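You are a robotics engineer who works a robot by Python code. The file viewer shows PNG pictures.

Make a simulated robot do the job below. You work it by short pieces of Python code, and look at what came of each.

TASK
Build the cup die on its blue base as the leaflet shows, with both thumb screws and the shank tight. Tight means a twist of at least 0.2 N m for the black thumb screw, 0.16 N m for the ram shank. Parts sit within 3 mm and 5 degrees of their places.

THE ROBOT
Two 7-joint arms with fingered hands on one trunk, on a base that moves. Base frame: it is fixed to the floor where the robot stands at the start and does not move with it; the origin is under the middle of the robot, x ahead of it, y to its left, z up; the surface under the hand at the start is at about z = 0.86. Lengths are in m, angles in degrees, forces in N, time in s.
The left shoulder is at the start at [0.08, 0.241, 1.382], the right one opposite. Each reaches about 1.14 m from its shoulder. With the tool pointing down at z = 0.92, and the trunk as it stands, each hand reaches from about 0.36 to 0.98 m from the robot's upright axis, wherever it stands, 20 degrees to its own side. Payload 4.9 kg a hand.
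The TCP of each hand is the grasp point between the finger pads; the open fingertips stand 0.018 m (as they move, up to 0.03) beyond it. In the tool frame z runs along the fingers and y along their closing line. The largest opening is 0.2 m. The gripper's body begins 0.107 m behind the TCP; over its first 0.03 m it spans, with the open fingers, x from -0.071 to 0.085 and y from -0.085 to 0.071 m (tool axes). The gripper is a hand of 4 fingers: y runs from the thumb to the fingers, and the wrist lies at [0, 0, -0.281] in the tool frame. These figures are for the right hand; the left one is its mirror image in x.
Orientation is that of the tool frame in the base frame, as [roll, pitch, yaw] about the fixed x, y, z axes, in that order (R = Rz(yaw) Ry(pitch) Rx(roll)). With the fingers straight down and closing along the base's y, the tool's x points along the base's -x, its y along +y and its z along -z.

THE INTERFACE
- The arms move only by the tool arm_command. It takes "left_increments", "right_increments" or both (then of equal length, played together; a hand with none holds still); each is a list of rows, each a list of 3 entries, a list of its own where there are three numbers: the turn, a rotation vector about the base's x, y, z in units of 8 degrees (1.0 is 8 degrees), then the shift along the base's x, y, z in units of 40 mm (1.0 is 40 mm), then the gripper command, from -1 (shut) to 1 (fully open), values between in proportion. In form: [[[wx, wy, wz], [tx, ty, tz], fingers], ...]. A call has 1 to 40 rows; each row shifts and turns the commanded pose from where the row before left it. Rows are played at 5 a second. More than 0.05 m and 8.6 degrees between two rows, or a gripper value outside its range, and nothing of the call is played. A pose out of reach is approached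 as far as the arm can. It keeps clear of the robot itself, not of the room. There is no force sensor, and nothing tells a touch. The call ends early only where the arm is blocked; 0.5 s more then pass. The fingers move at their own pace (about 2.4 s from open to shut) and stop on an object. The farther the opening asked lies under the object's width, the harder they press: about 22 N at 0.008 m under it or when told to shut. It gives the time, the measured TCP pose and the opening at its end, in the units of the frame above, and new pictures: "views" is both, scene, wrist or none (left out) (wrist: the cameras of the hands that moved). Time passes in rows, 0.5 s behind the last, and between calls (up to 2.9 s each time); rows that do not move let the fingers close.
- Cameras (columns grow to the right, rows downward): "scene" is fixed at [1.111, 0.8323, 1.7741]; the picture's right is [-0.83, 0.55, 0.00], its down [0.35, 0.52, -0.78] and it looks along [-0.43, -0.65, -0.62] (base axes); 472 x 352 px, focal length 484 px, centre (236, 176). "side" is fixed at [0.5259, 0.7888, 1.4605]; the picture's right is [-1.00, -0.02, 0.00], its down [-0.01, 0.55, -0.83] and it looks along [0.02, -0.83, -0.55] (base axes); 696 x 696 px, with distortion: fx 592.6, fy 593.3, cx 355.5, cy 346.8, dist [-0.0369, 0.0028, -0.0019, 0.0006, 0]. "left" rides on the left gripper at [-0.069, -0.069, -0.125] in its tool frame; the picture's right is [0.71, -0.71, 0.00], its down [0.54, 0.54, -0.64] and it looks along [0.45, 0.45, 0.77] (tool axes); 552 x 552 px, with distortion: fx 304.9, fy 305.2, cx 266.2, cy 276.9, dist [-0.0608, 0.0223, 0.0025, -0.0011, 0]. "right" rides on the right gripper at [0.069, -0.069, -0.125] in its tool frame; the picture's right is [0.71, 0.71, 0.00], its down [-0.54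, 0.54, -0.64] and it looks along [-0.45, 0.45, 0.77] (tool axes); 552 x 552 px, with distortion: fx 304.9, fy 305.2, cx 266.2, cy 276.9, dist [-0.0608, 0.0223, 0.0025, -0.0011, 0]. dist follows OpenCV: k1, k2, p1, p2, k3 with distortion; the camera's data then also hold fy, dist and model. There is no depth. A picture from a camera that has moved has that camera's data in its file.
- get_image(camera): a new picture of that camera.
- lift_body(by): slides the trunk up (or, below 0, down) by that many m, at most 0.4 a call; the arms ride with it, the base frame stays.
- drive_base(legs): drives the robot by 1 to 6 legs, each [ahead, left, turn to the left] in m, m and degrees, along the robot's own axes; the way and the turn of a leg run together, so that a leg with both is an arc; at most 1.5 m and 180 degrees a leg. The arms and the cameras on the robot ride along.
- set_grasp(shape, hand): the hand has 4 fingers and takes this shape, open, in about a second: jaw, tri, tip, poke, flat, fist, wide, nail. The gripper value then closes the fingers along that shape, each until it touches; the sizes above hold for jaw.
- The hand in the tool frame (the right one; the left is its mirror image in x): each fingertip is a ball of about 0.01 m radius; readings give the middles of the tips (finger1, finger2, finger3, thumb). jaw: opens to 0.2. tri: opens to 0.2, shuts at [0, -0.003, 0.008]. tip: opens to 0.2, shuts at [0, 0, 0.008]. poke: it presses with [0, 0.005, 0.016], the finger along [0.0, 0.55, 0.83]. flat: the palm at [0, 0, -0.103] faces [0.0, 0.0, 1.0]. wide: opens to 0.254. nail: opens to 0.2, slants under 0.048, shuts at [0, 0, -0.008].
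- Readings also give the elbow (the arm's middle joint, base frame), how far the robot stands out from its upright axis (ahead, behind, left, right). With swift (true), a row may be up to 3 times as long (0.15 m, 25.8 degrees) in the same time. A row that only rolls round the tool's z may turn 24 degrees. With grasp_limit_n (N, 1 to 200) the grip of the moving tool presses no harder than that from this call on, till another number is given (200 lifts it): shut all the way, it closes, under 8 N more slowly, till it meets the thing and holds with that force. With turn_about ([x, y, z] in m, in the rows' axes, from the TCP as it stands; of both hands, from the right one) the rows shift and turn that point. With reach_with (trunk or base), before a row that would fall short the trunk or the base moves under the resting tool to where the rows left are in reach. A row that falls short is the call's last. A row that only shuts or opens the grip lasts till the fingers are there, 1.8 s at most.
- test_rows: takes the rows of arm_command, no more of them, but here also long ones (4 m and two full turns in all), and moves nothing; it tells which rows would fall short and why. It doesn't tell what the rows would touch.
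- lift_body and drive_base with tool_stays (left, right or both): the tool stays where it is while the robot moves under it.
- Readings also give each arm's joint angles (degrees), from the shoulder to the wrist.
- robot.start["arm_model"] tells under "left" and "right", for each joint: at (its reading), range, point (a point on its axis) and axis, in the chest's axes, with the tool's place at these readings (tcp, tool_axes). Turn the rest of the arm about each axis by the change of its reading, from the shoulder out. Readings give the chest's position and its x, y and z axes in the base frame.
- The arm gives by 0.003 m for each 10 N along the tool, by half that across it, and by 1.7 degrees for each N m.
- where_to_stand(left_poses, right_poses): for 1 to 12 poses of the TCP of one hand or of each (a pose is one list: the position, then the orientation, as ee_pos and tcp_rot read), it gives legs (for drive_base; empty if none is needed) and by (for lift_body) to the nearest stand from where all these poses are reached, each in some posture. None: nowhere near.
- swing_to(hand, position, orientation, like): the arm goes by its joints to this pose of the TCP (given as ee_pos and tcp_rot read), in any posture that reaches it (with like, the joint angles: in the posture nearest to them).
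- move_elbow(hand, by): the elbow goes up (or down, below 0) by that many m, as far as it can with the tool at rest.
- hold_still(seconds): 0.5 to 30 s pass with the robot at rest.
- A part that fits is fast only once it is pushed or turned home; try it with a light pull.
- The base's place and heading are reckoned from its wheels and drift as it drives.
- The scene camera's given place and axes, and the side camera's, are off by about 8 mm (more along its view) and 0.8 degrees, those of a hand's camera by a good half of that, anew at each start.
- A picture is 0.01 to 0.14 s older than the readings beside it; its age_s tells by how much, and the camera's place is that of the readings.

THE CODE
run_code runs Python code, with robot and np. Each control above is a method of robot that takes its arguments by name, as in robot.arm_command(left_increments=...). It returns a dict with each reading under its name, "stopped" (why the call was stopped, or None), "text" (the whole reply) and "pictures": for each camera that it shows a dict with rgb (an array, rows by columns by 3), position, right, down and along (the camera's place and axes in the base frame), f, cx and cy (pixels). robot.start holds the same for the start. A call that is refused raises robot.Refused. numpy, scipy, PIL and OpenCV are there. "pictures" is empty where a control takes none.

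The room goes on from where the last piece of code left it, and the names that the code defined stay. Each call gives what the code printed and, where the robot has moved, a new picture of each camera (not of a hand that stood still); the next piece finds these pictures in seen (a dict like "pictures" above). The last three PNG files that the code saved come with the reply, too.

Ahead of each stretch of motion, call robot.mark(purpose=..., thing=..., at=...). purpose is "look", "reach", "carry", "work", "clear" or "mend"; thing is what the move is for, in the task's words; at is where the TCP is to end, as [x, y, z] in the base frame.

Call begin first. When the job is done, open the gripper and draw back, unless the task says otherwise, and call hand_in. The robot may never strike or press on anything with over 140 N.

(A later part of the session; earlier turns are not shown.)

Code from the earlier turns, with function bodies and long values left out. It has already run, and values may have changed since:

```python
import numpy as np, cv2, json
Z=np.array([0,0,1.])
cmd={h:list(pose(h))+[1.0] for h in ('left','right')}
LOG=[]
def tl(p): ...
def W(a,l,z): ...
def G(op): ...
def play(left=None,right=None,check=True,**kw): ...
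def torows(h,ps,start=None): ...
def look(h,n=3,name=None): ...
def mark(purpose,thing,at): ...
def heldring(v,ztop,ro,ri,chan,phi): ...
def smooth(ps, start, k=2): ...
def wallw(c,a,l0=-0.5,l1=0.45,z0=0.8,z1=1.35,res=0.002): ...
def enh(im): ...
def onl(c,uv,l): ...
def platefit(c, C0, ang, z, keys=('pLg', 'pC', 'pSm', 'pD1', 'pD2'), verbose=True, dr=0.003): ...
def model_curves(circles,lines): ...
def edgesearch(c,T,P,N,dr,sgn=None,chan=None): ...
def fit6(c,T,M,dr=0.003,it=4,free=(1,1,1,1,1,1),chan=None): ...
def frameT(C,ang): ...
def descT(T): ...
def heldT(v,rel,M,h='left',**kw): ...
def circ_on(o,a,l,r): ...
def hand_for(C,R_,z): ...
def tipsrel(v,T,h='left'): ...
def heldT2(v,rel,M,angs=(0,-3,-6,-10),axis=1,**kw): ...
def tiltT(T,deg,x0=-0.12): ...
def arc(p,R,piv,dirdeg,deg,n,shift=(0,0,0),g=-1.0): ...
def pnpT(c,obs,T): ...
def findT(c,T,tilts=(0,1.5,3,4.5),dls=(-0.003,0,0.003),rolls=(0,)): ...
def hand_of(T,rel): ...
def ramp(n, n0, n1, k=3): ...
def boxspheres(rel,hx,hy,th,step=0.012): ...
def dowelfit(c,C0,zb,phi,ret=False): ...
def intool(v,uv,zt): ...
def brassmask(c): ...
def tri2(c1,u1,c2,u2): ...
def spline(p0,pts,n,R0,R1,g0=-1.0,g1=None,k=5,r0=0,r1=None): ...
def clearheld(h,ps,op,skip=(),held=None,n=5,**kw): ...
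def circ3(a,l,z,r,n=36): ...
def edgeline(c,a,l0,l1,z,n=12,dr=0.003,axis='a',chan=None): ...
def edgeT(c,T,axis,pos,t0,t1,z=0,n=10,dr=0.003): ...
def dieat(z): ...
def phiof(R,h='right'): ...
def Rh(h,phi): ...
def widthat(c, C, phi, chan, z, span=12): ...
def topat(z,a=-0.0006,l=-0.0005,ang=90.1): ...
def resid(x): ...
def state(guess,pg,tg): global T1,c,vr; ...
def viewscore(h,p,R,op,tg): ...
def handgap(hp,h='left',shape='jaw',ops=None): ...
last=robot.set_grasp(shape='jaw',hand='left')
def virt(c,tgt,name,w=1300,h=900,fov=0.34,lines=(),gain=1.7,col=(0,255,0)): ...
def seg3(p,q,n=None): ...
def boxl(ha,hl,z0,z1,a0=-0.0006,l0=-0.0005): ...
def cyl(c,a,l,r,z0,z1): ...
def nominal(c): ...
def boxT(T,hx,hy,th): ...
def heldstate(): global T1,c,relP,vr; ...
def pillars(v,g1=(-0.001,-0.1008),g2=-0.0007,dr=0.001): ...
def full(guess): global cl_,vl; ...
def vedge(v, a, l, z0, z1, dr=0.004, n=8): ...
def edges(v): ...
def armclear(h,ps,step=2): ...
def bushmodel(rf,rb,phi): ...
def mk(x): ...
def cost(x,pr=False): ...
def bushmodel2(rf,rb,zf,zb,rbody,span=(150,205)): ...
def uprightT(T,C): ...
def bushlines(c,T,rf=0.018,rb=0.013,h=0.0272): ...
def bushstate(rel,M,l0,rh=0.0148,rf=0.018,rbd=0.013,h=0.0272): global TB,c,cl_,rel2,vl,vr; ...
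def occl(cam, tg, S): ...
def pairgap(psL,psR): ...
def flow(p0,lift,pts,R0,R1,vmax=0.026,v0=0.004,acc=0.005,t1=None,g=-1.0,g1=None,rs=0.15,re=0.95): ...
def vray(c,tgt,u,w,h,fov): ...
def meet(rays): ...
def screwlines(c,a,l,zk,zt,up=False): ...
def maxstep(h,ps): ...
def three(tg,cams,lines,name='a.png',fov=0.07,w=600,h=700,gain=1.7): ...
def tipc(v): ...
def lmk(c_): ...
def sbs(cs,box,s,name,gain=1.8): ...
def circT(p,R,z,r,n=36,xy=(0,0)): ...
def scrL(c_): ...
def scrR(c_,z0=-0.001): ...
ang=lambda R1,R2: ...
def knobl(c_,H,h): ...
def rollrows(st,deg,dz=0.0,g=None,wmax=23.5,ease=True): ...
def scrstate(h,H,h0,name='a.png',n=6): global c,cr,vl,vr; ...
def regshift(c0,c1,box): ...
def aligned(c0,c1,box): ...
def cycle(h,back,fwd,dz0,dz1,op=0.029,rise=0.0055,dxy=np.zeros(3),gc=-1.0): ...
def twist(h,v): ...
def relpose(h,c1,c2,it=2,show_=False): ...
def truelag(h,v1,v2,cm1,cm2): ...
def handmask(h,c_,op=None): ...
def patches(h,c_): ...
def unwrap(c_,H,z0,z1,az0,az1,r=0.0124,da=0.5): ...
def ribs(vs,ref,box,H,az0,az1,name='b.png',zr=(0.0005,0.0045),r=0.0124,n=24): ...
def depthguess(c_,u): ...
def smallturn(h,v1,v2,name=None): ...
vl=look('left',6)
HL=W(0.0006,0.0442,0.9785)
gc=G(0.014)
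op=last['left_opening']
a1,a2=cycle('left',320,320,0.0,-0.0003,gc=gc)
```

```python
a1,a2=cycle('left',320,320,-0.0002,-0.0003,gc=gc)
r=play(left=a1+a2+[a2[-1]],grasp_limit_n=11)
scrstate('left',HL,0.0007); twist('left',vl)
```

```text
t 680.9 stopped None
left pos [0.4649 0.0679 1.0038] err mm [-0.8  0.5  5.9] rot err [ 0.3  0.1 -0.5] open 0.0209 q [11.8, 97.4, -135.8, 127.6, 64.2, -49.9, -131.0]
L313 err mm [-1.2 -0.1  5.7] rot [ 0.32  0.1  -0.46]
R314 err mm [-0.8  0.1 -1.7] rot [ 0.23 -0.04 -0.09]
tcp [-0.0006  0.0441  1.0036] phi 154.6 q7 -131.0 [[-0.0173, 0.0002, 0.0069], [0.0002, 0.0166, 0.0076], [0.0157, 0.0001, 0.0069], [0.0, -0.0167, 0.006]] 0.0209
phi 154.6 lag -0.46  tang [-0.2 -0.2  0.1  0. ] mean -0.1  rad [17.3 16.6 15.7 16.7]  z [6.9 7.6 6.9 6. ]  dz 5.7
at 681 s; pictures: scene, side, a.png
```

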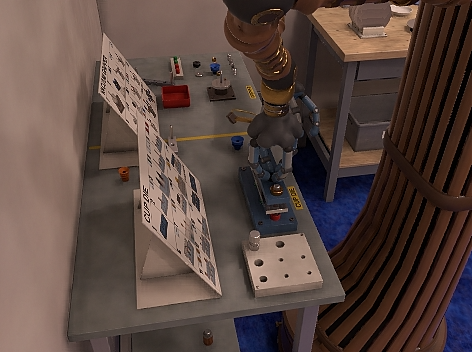

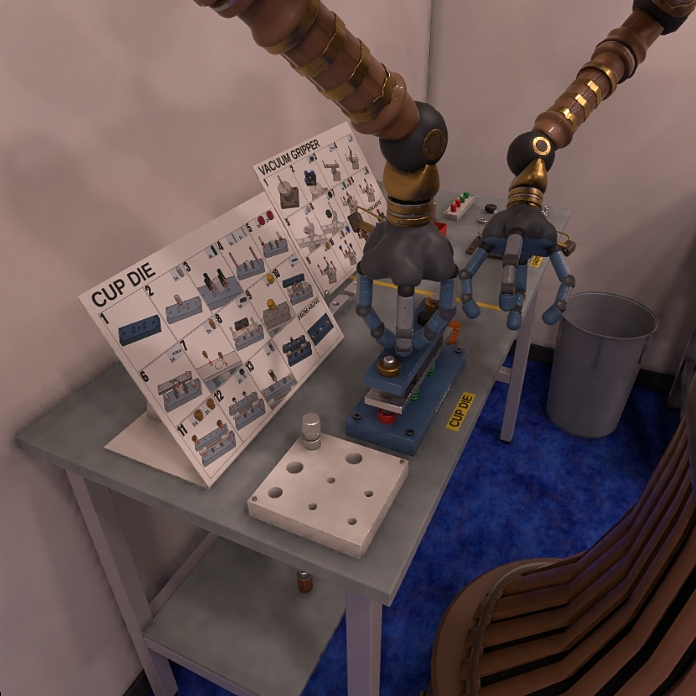

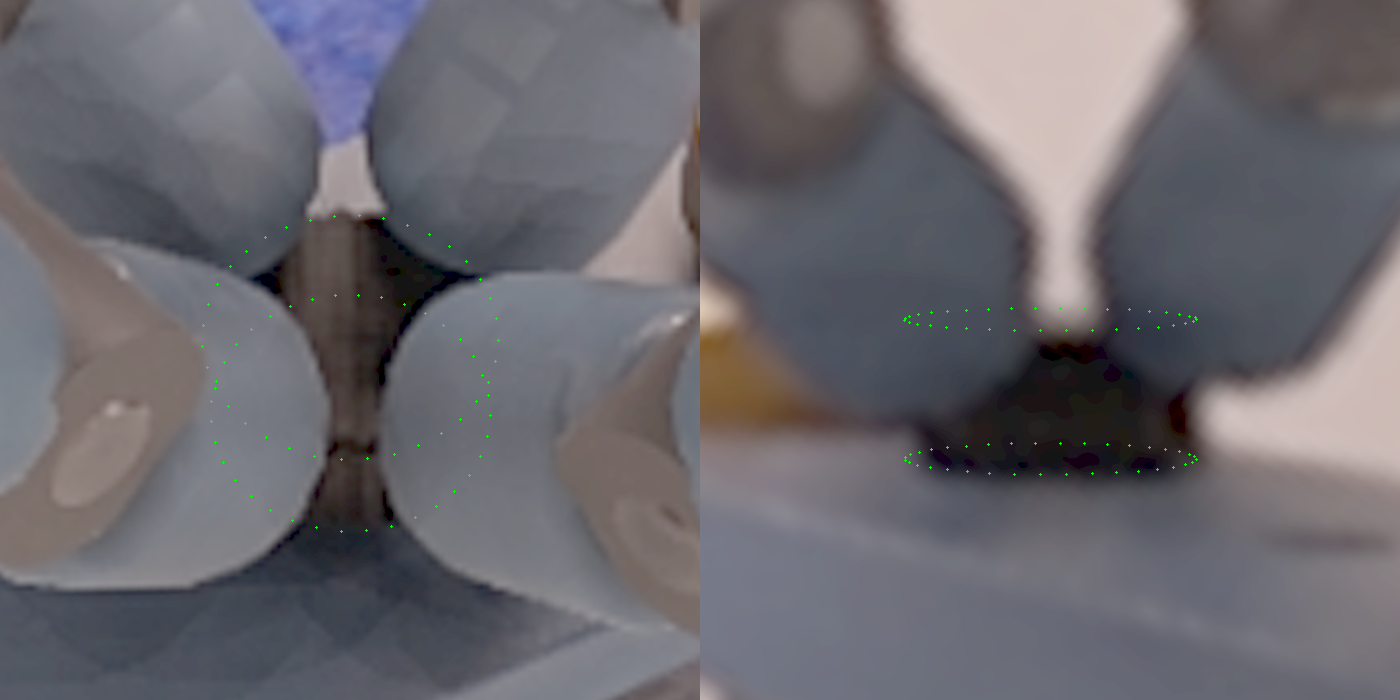

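```python
print(last["left joints allow a turn about the tool's z of"])
a1,a2=cycle('left',295,110,0.0006,-0.0002,gc=gc)
r=play(left=a1+a2+[a2[-1]],grasp_limit_n=11)
scrstate('left',HL,0.0003); twist('left',vl)
```

```text
[50.0, -350.0]
t 688.4 stopped None
left pos [0.4646 0.0666 1.0043] err mm [-1.1 -0.8  6. ] rot err [ 0.  -0.3 -0.4] open 0.0229 q [30.4, 72.7, -118.6, 128.1, 57.8, -79.8, 36.8]
L315 err mm [-0.8 -0.4  5.6] rot [ 0.07 -0.29 -0.36]
R316 err mm [-0.6  0.3 -1.3] rot [ 0.1  -0.05  0.03]
tcp [-0.0002  0.0438  1.0039] phi -20.3 q7 36.8 [[-0.016, 0.0001, 0.0058], [0.0003, 0.0147, 0.0061], [0.0168, -0.0005, 0.0061], [0.0004, -0.0174, 0.0065]] 0.0229
phi -20.3 lag -0.36  tang [-0.1 -0.3 -0.5  0.4] mean -0.1  rad [16.  14.7 16.8 17.4]  z [5.8 6.1 6.1 6.5]  dz 5.6
at 688 s; pictures: scene, left, side, a.png
```

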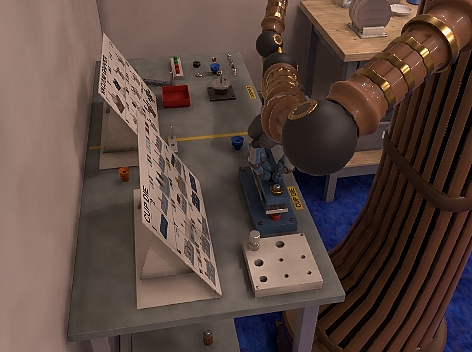

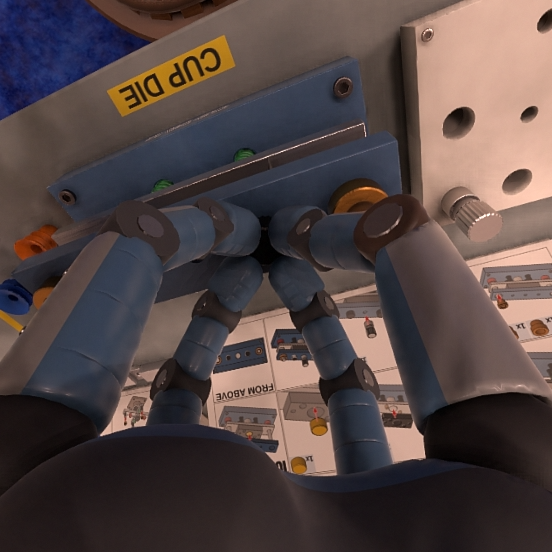

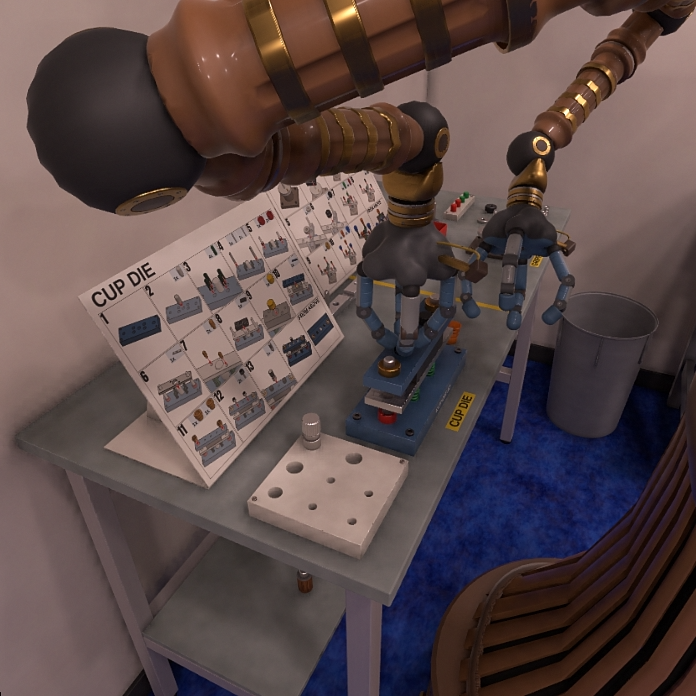

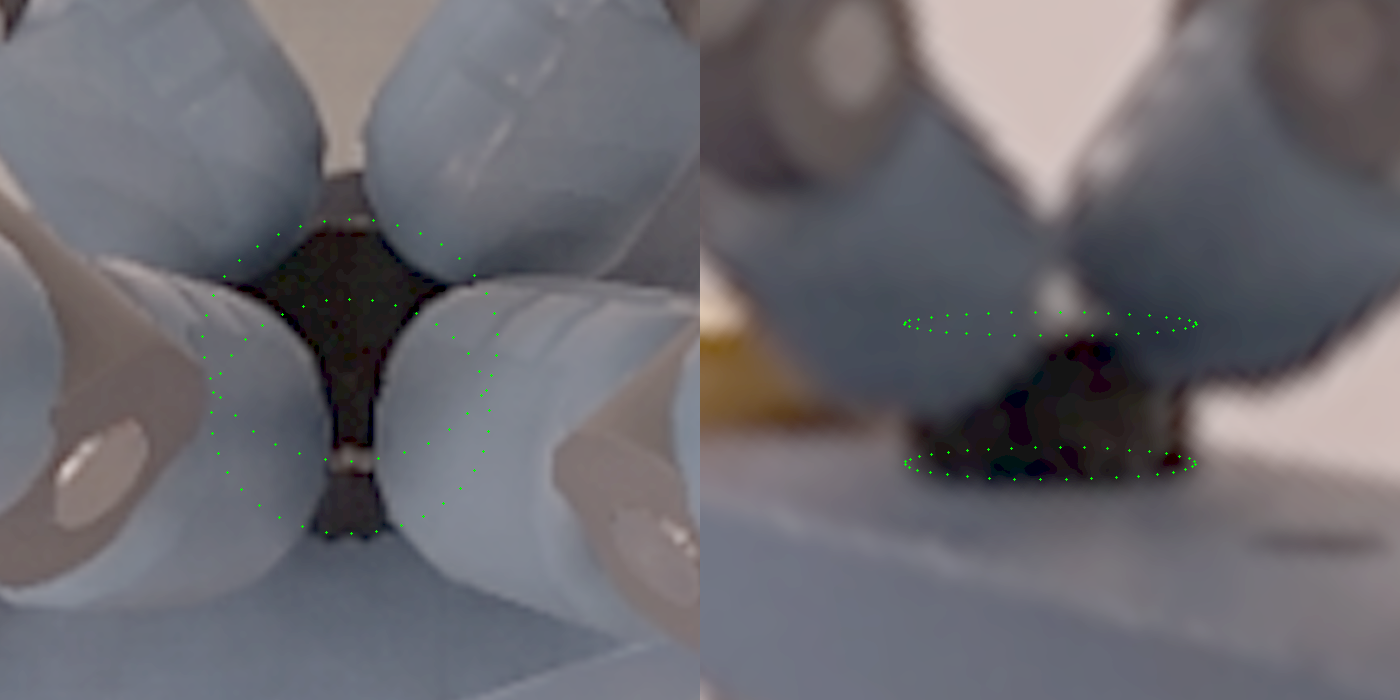

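```python
ps=rollrows(cmd['left'],60,dz=0,wmax=14)
r=play(left=ps+[ps[-1]]*2,grasp_limit_n=11)
scrstate('left',HL,0.0); twist('left',vl)
```

```text
t 690.4 stopped None
left pos [0.4642 0.067  1.0047] err mm [-1.5 -0.4  6.4] rot err [ 0.1 -0.2 -0.5] open 0.0214 q [23.2, 84.1, -124.9, 128.0, 61.8, -67.4, -15.9]
L317 err mm [-1.3 -0.8  6. ] rot [ 0.17 -0.19 -0.47]
R318 err mm [-1.1  0.5 -0.8] rot [ 0.08 -0.04  0.07]
tcp [-0.0007  0.0434  1.0043] phi -80.4 q7 -15.9 [[-0.016, 0.0001, 0.0058], [0.0002, 0.0145, 0.0054], [0.0156, -0.0009, 0.0045], [0.0002, -0.015, 0.0059]] 0.0214
phi -80.4 lag -0.47  tang [-0.1 -0.2 -0.9  0.2] mean -0.2  rad [16.  14.5 15.6 15. ]  z [5.8 5.4 4.5 5.9]  dz 6.0
at 690 s; pictures: scene, left, side, a.png
```

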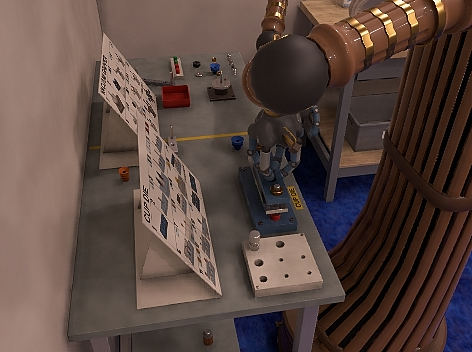

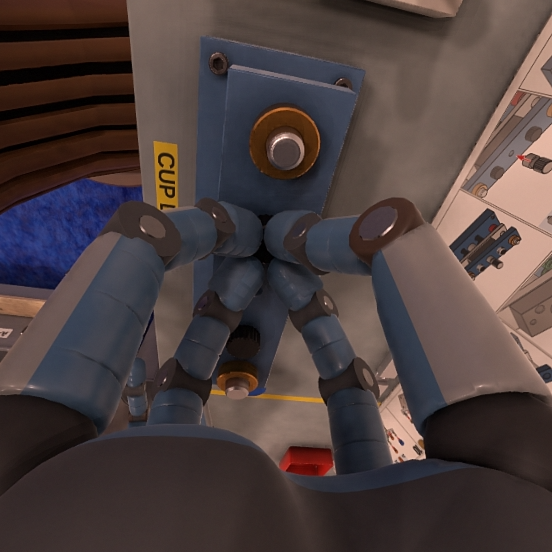

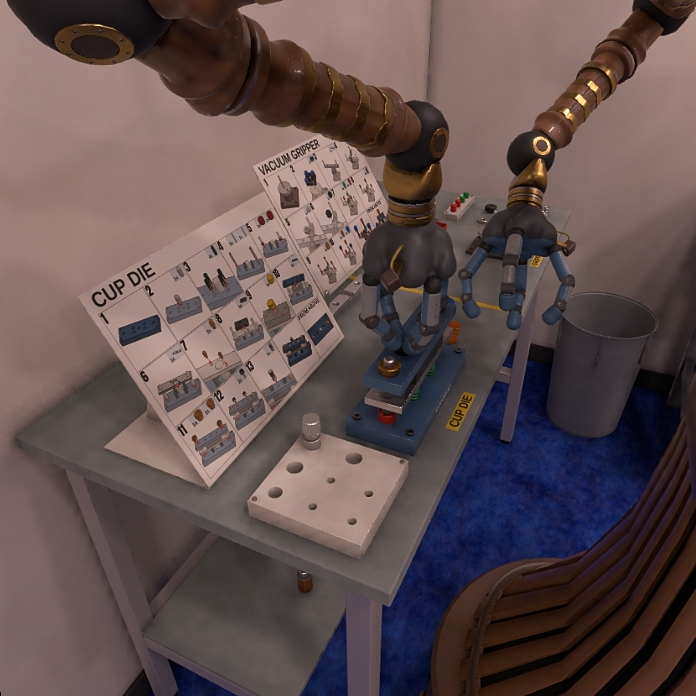

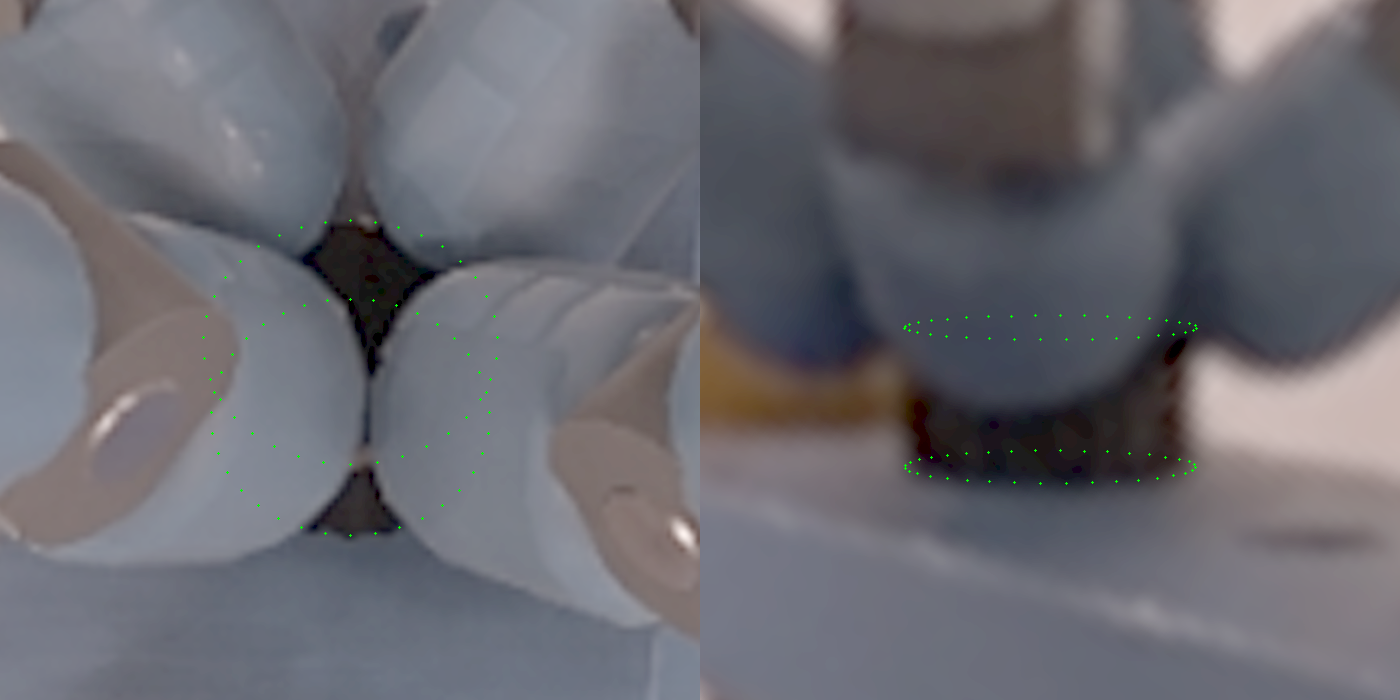

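```python
print(last["left joints allow a turn about the tool's z of"])
ps=rollrows(cmd['left'],50,dz=0,wmax=12)
r=play(left=ps+[ps[-1]]*2,grasp_limit_n=11)
scrstate('left',HL,0.0); twist('left',vl)
```

```text
[170.0, -230.0]
t 692.0 stopped None
left pos [0.4647 0.0689 1.0033] err mm [-1.   1.5  5. ] rot err [ 0.1 -0.2 -0.4] open 0.0207 q [16.6, 92.3, -131.3, 127.7, 63.3, -57.0, -59.8]
L319 err mm [-1.1  1.2  4.9] rot [ 0.09 -0.15 -0.34]
R320 err mm [-1.3  0.8 -0.8] rot [ 0.08 -0.03  0.08]
tcp [-0.0005  0.0454  1.0032] phi -130.3 q7 -59.8 [[-0.016, 0.0001, 0.0058], [0.0012, 0.0143, 0.0052], [0.0165, -0.0013, 0.0059], [-0.0005, -0.0137, 0.0041]] 0.0207
phi -130.3 lag -0.34  tang [-0.1 -1.2 -1.3 -0.5] mean -0.8  rad [16.  14.3 16.5 13.7]  z [5.8 5.2 5.9 4.1]  dz 4.9
at 692 s; pictures: scene, left, side, a.png
```

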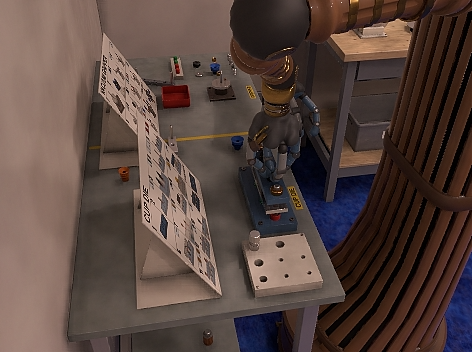

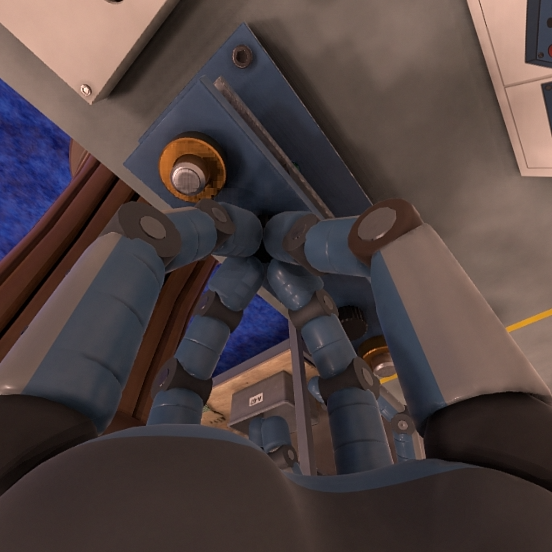

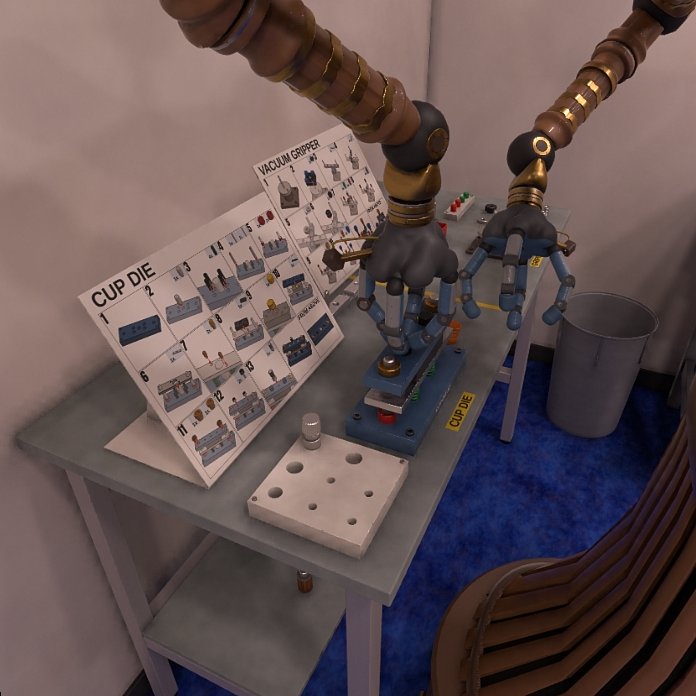

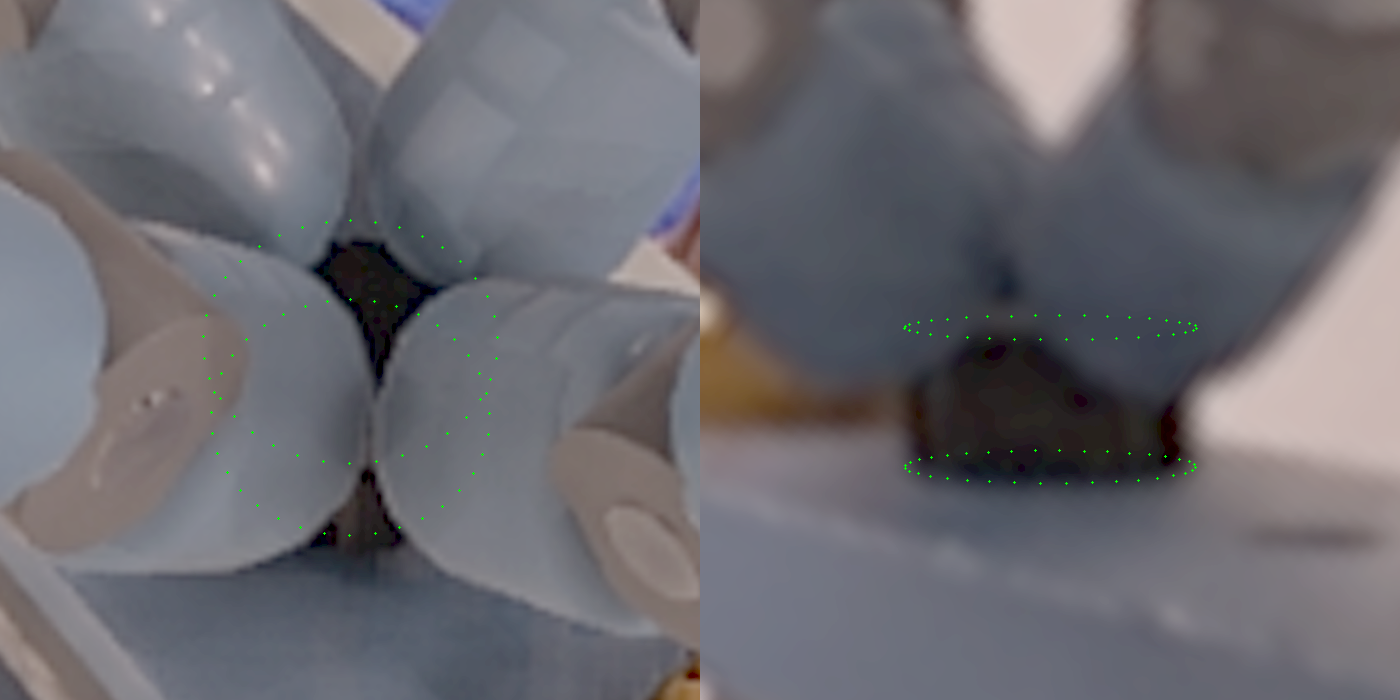

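```python
v0_=vl
p,R,g=cmd['left']; g2=G(0.013)
ps=[(p-Z*0.001,R,g2)]*2+rollrows((p-Z*0.001,R,g2),25,wmax=6,ease=False)
r=play(left=ps+[ps[-1]]*3,grasp_limit_n=200)
scrstate('left',HL,0.0); twist('left',vl)
```

```text
t 694.1 stopped None
left pos [0.4647 0.0685 1.0039] err mm [-1.   1.1  6.6] rot err [0.2 0.2 0.2] open 0.0209 q [15.5, 93.9, -132.3, 127.7, 64.2, -54.9, -83.7]
L321 err mm [-1.2  1.   6.7] rot [0.2  0.23 0.27]
R322 err mm [-1.1  0.5 -0.7] rot [ 0.08 -0.04  0.08]
tcp [-0.0006  0.0452  1.004 ] phi -154.7 q7 -83.7 [[-0.0157, 0.0023, 0.0072], [0.003, 0.0149, 0.0061], [0.0154, -0.0033, 0.0055], [-0.0005, -0.0137, 0.0041]] 0.0209
phi -154.7 lag 0.27  tang [-2.3 -3.  -3.3 -0.5] mean -2.3  rad [15.7 14.9 15.4 13.7]  z [7.2 6.1 5.5 4.1]  dz 6.7
at 694 s; pictures: scene, left, side, a.png
```

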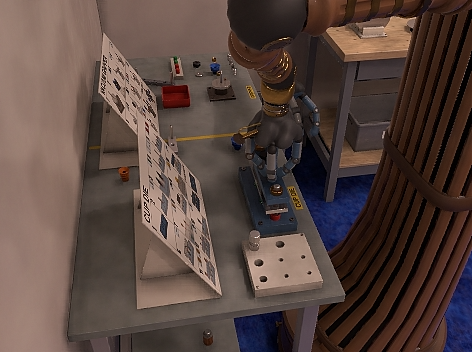

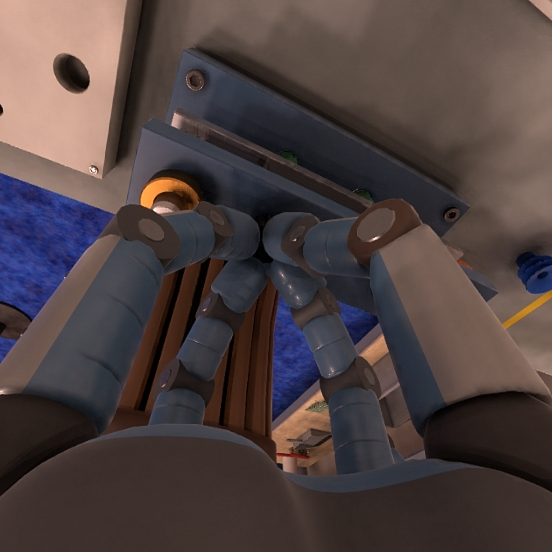

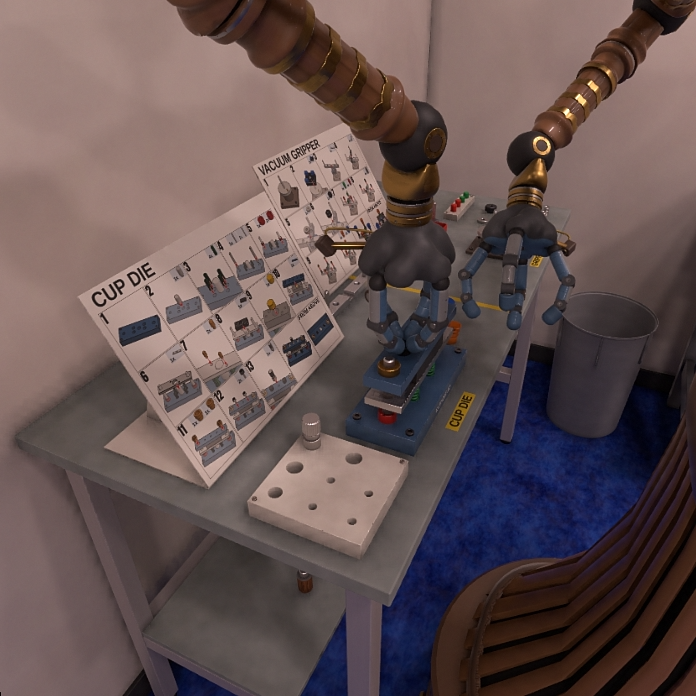

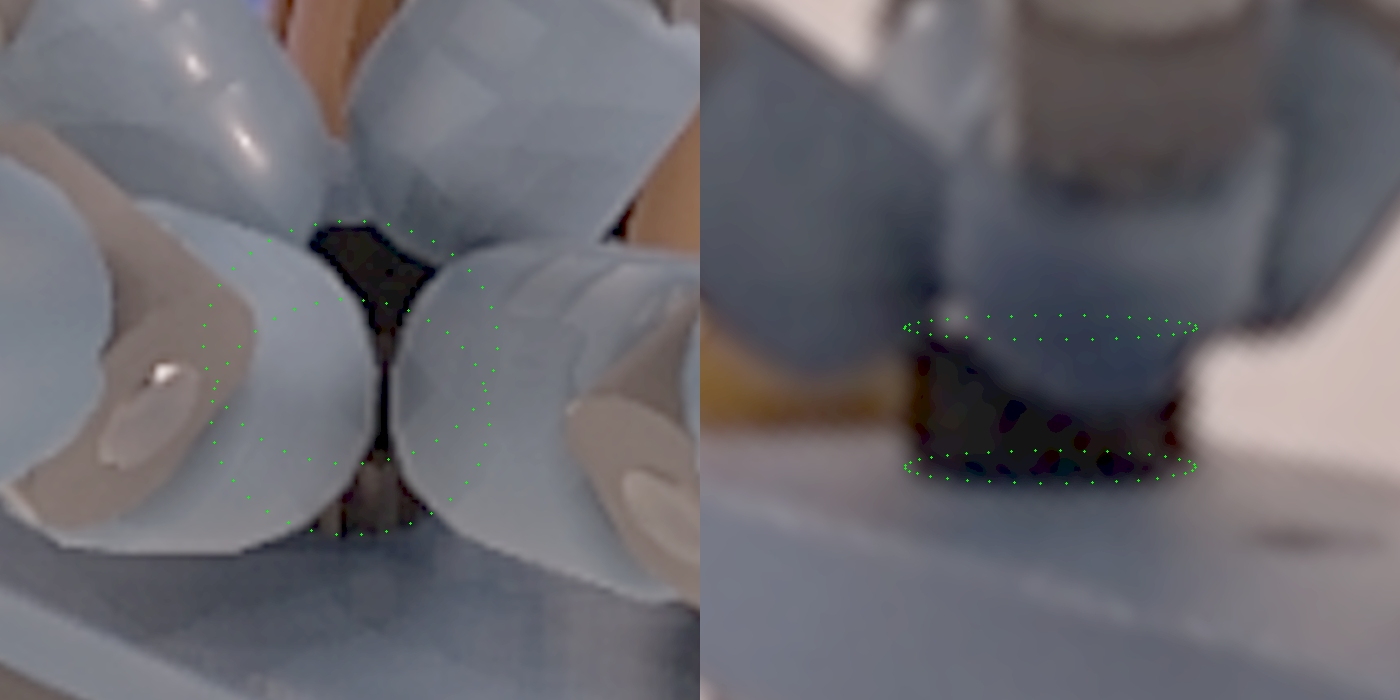

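```python
v1_=vl
ps=rollrows(cmd['left'],15,wmax=5,ease=False)
r=play(left=ps+[ps[-1]]*3,grasp_limit_n=200)
scrstate('left',HL,0.0); twist('left',vl)
```

```text
t 695.4 stopped None
left pos [0.4649 0.0685 1.0037] err mm [-0.8  1.1  6.4] rot err [0.3 0.2 0.3] open 0.0209 q [14.5, 95.4, -133.1, 127.9, 64.6, -53.5, -97.7]
L323 err mm [-1.1  0.4  6.4] rot [0.3  0.18 0.39]
R324 err mm [-1.2  0.6 -0.7] rot [ 0.08 -0.04  0.08]
tcp [-0.0005  0.0446  1.0037] phi -169.6 q7 -97.7 [[-0.015, 0.0057, 0.0061], [0.006, 0.0138, 0.0055], [0.0154, -0.0063, 0.0054], [0.0002, -0.0128, 0.0045]] 0.0209
phi -169.6 lag 0.39  tang [-5.7 -6.  -6.3  0.2] mean -4.5  rad [15.  13.8 15.4 12.8]  z [6.1 5.5 5.4 4.5]  dz 6.4
at 695 s; pictures: scene, left, side, a.png
```

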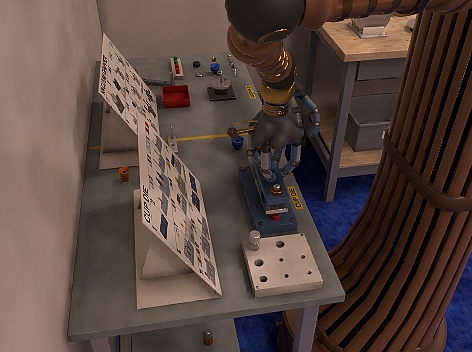

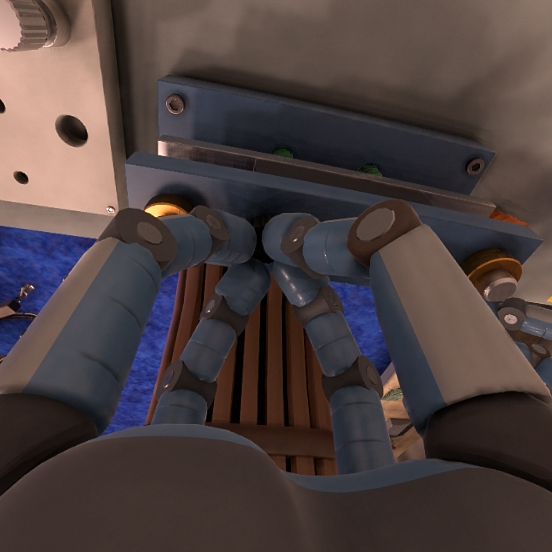

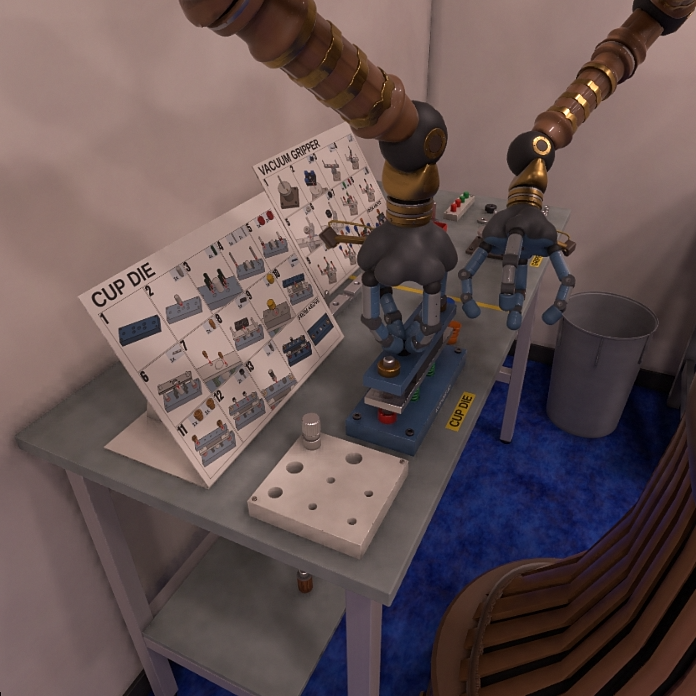

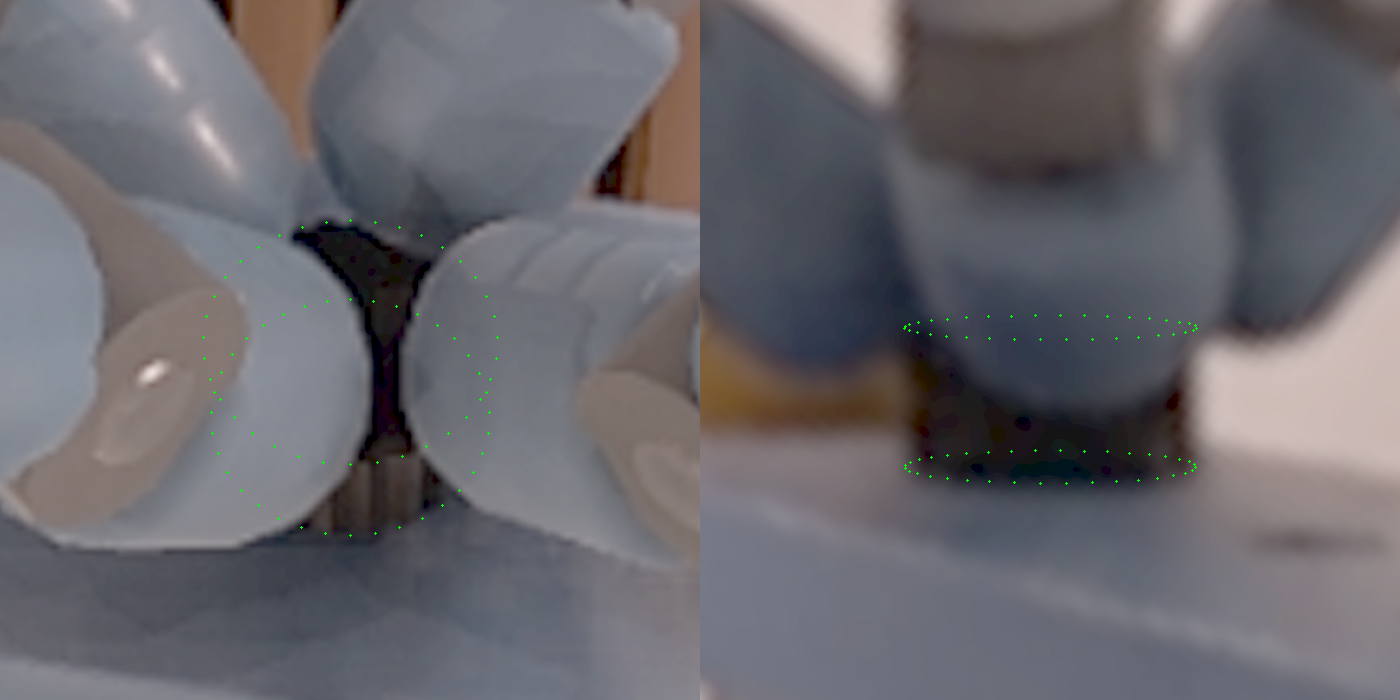

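```python
v2_=vl
p,R,g=cmd['left']; p1=p+Z*0.005
mark('clear','left black thumb screw',p1)
ps=[(p1,R,g),(p1,R,G(0.04)),(p1,R,G(0.04)),(p1,R,G(0.04))]
r=play(left=ps,grasp_limit_n=200)
scrstate('left',HL,0.0); twist('left',vl)
smallturn('left',v2_,vl)
```

```text
t 697.5 stopped None
left pos [0.4661 0.0685 1.0055] err mm [0.4 1.1 3.2] rot err [0.4 0.2 0.2] open 0.0403 q [14.5, 95.5, -133.0, 128.1, 64.6, -53.6, -97.7]
L325 err mm [-0.2  0.5  3.1] rot [0.3  0.23 0.25]
R326 err mm [-0.9  0.5 -0.7] rot [ 0.08 -0.03  0.08]
tcp [0.0004 0.0447 1.0054] phi -169.7 q7 -97.7 [[-0.0288, -0.0001, 0.0078], [0.0005, 0.0302, 0.0077], [0.0301, 0.0006, 0.0075], [0.0001, -0.0294, 0.0086]] 0.0403
phi -169.7 lag 0.25  tang [ 0.1 -0.5  0.6  0.1] mean 0.1  rad [28.8 30.2 30.1 29.4]  z [7.8 7.7 7.5 8.6]  dz 3.1
L323 -> L325 58 pts, res 0.156 turn [-0.041  0.039 -0.076] shift [ 0.03 -0.9   1.64]  => 0.04 N m
at 697 s; pictures: scene, left, side, a.png
```

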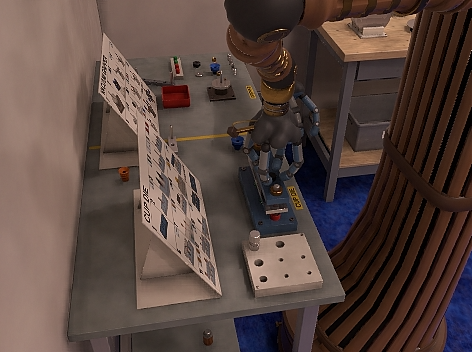

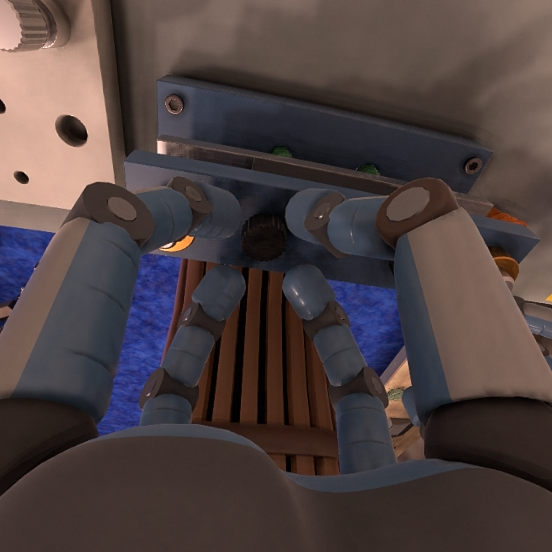

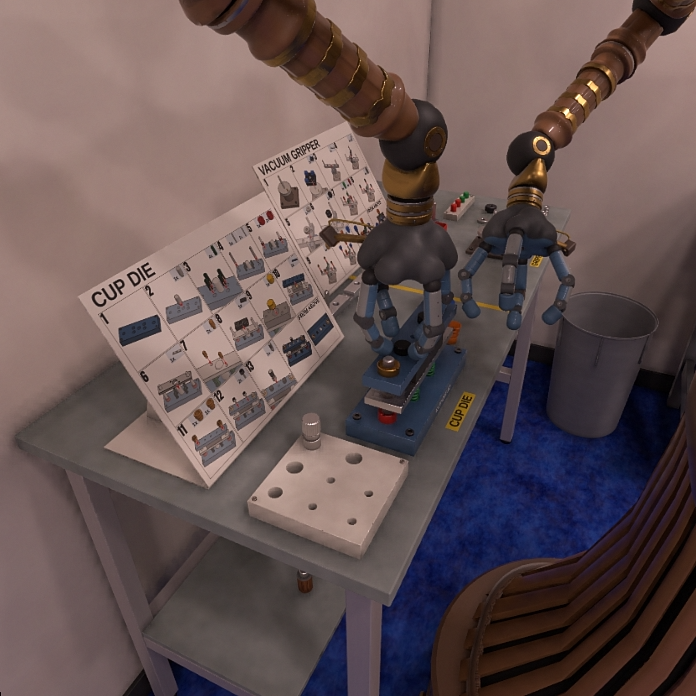

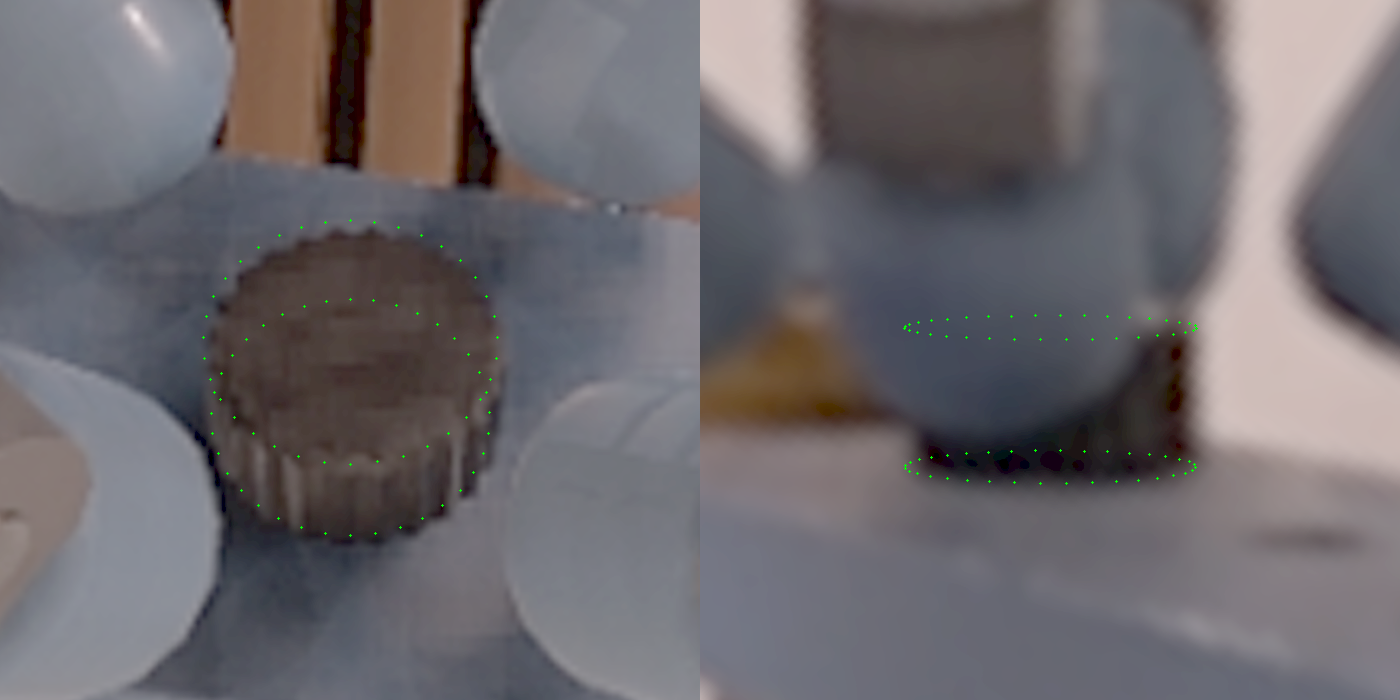

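```python
v3_=vl
vv=look('left',6); smallturn('left',v3_,vv); smallturn('left',v2_,vv)
for r in LOG[-40:]:
    for h in ('left','right'):
        pass
import itertools
print(len(LOG))
print(last['text'])
```

```text
L327 err mm [-0.2  0.5  3.1] rot [0.3  0.23 0.25]
L325 -> L327 99 pts, res 0.011 turn [-0.001 -0.002  0.   ] shift [-0.  0.  0.]  => -0.00 N m
L323 -> L327 58 pts, res 0.154 turn [-0.04   0.038 -0.076] shift [ 0.03 -0.9   1.63]  => 0.04 N m
241
time: 697.5
left_ee_pos: [0.4672, 0.0691, 1.0055]
left_tcp_rot: [179.8, -0.1, -149.3]
left_opening: 0.0403
left_shape: jaw
left_fingertips: [[-0.0288, -0.0001, 0.0078], [0.0005, 0.0302, 0.0077], [0.0301, 0.0006, 0.0075], [0.0001, -0.0294, 0.0086]]
left_joint angles: [14.5, 95.5, -133.0, 128.1, 64.6, -53.6, -97.7]
left_elbow: [0.6921, 0.3012, 1.5438]
right_ee_pos: [0.2788, -0.0669, 0.9712]
right_tcp_rot: [136.3, -6.2, 160.0]
right_opening: 0.0985
right_shape: jaw
right_fingertips: [[0.0601, 0.0002, 0.008], [0.0008, 0.0599, 0.008], [-0.0591, 0.0002, 0.0082], [-0.0002, -0.059, 0.0093]]
right_joint angles: [86.9, 77.2, -146.7, 130.9, 83.8, -31.4, -58.1]
right_elbow: [-0.038, -0.4719, 1.399]
left joints allow a turn about the tool's z of: [80.0, -320.0]
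trunk travel left (down, up): [-0.55, 0.29]
robot x, y, heading: [0.0911, 0.1926, -21.6]
stands out: [0.604, 0.3, 0.408, 0.751]
chest position: [0.0927, 0.1888, 1.5308]
chest axes: [[0.9294, -0.3691, -0.0032], [0.3691, 0.9294, 0.0017], [0.0023, -0.0027, 1.0]]
at 697 s; pictures: none, as the robot has not moved
```

```python
r=robot.hold_still(seconds=1.5); last=r; LOG.append(r)
vv=look('left',6); smallturn('left',v3_,vv); smallturn('left',v2_,vv); twist('left',vv)
am=robot.start['arm_model']['left']
print(am if len(str(am))<3000 else str(am)[:3000])
```

```text
L328 err mm [ 1.  -0.2  2. ] rot [0.3  0.16 0.21]
L325 -> L328 95 pts, res 0.241 turn [ 0.048 -0.034 -0.032] shift [ 0.11 -1.09 -0.92]  => 0.02 N m
L323 -> L328 56 pts, res 0.24 turn [-0.028  0.018 -0.047] shift [ 0.21 -1.94  0.8 ]  => 0.03 N m
phi -169.7 lag 0.21  tang [ 0.1 -0.5  0.6  0.1] mean 0.1  rad [28.8 30.2 30.1 29.4]  z [7.8 7.7 7.5 8.6]  dz 2.0
{'at': [53.91, 67.26, -71.27, 114.7, 75.22, -115.39, 143.58], 'range': [[-107.0, 107.0], [-66.0, 124.0], [-147.0, 147.0], [2.0, 147.0], [-164.0, 164.0], [-115.0, 115.0], [-172.0, 172.0]], 'point': [[0.0731, 0.2407, 0.1108], [0.0736, 0.2407, 0.0005], [0.1467, 0.3407, -0.051], [0.352, 0.5551, -0.1587], [0.4574, 0.4791, -0.1108], [0.6069, 0.275, 0.0107], [0.6075, 0.275, -0.0592]], 'axis': [[-0.0046, -0.0002, 1.0], [0.8081, -0.5891, 0.0036], [-0.5451, -0.7453, 0.3838], [0.0479, -0.4848, -0.8733], [-0.5327, 0.7272, -0.4329], [-0.8048, -0.5936, -0.0069], [-0.0083, -0.0003, 1.0]], 'slides': [False, False, False, False, False, False, False], 'tcp': [0.6092, 0.2751, -0.27], 'tool_axes': [[-1.0, 0.0001, -0.0083], [0.0001, 1.0, 0.0003], [0.0083, 0.0003, -1.0]]}
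at 699 s; pictures: scene, side
```

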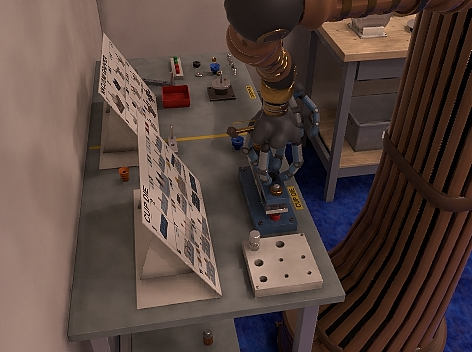

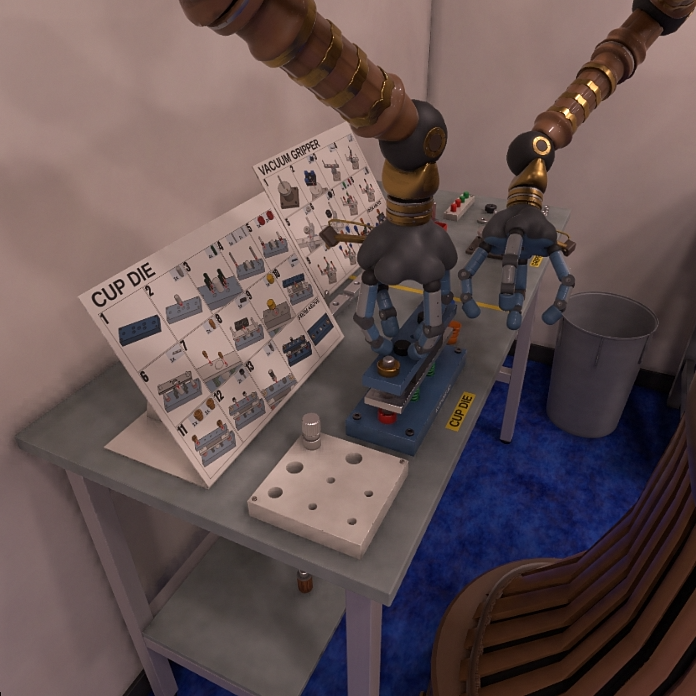

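```python
v4_=vv
r=robot.hold_still(seconds=5); last=r; LOG.append(r)
vv=look('left',6); smallturn('left',v4_,vv); smallturn('left',v2_,vv); twist('left',vv); print(last['time'],last['left_joint angles'],last['chest position'])
```

```text
L329 err mm [ 1.  -0.2  2. ] rot [0.3  0.16 0.21]
L328 -> L329 88 pts, res 0.021 turn [-0.002 -0.001 -0.001] shift [-0.01 -0.   -0.02]  => 0.00 N m
L323 -> L329 56 pts, res 0.216 turn [-0.024  0.029 -0.051] shift [ 0.2  -1.95  0.74]  => 0.03 N m
phi -169.7 lag 0.21  tang [ 0.1 -0.5  0.6  0.1] mean 0.1  rad [28.8 30.2 30.1 29.4]  z [7.8 7.7 7.5 8.6]  dz 2.0
704.0 [14.4, 95.4, -132.9, 128.0, 64.6, -53.6, -97.7] [0.0927, 0.1888, 1.5308]
at 704 s; pictures: scene, side
```

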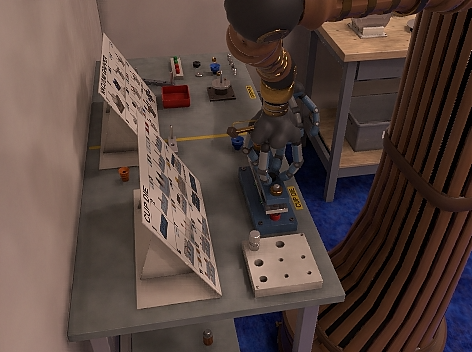

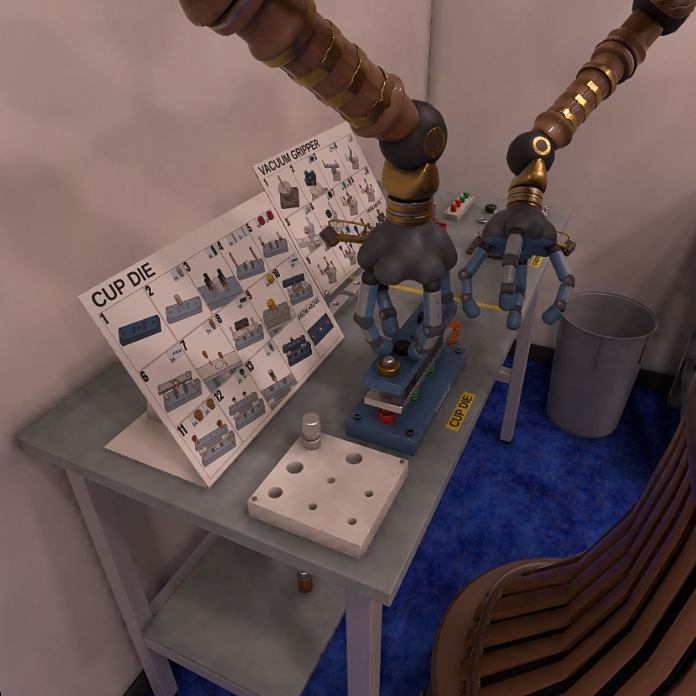

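```python
p,R,g=cmd['left']; p1=W(0.0008,0.0445,0.9975)
mark('work','left black thumb screw',p1)
g2=G(0.013)
ps=[(p*0.4+p1*0.6,R,G(0.034)),(p1,R,G(0.029)),(p1,R,G(0.029)),(p1,R,g2),(p1,R,g2),(p1-Z*0.002,R,g2)]
r=play(left=ps,grasp_limit_n=200)
scrstate('left',HL,0.0); twist('left',vl)
```

```text
t 705.6 stopped None
left pos [0.467  0.0688 0.9983] err mm [1.  1.2 2.8] rot err [0.4 0.2 0.2] open 0.0272 q [14.5, 94.9, -133.3, 127.6, 64.1, -53.5, -97.7]
L330 err mm [0.7 1.  3.7] rot [0.28 0.18 0.21]
R331 err mm [-1.   0.4 -0.7] rot [ 0.08 -0.03  0.07]
tcp [0.0015 0.0455 0.9992] phi -169.7 q7 -97.7 [[-0.0188, -0.0004, 0.0059], [0.0003, 0.0186, 0.0052], [0.0184, -0.0007, 0.0068], [0.0, -0.0198, 0.0053]] 0.0272
phi -169.7 lag 0.21  tang [ 0.4 -0.3 -0.7  0. ] mean -0.1  rad [18.8 18.6 18.4 19.8]  z [5.9 5.2 6.8 5.3]  dz 3.7
at 706 s; pictures: scene, left, side, a.png
```

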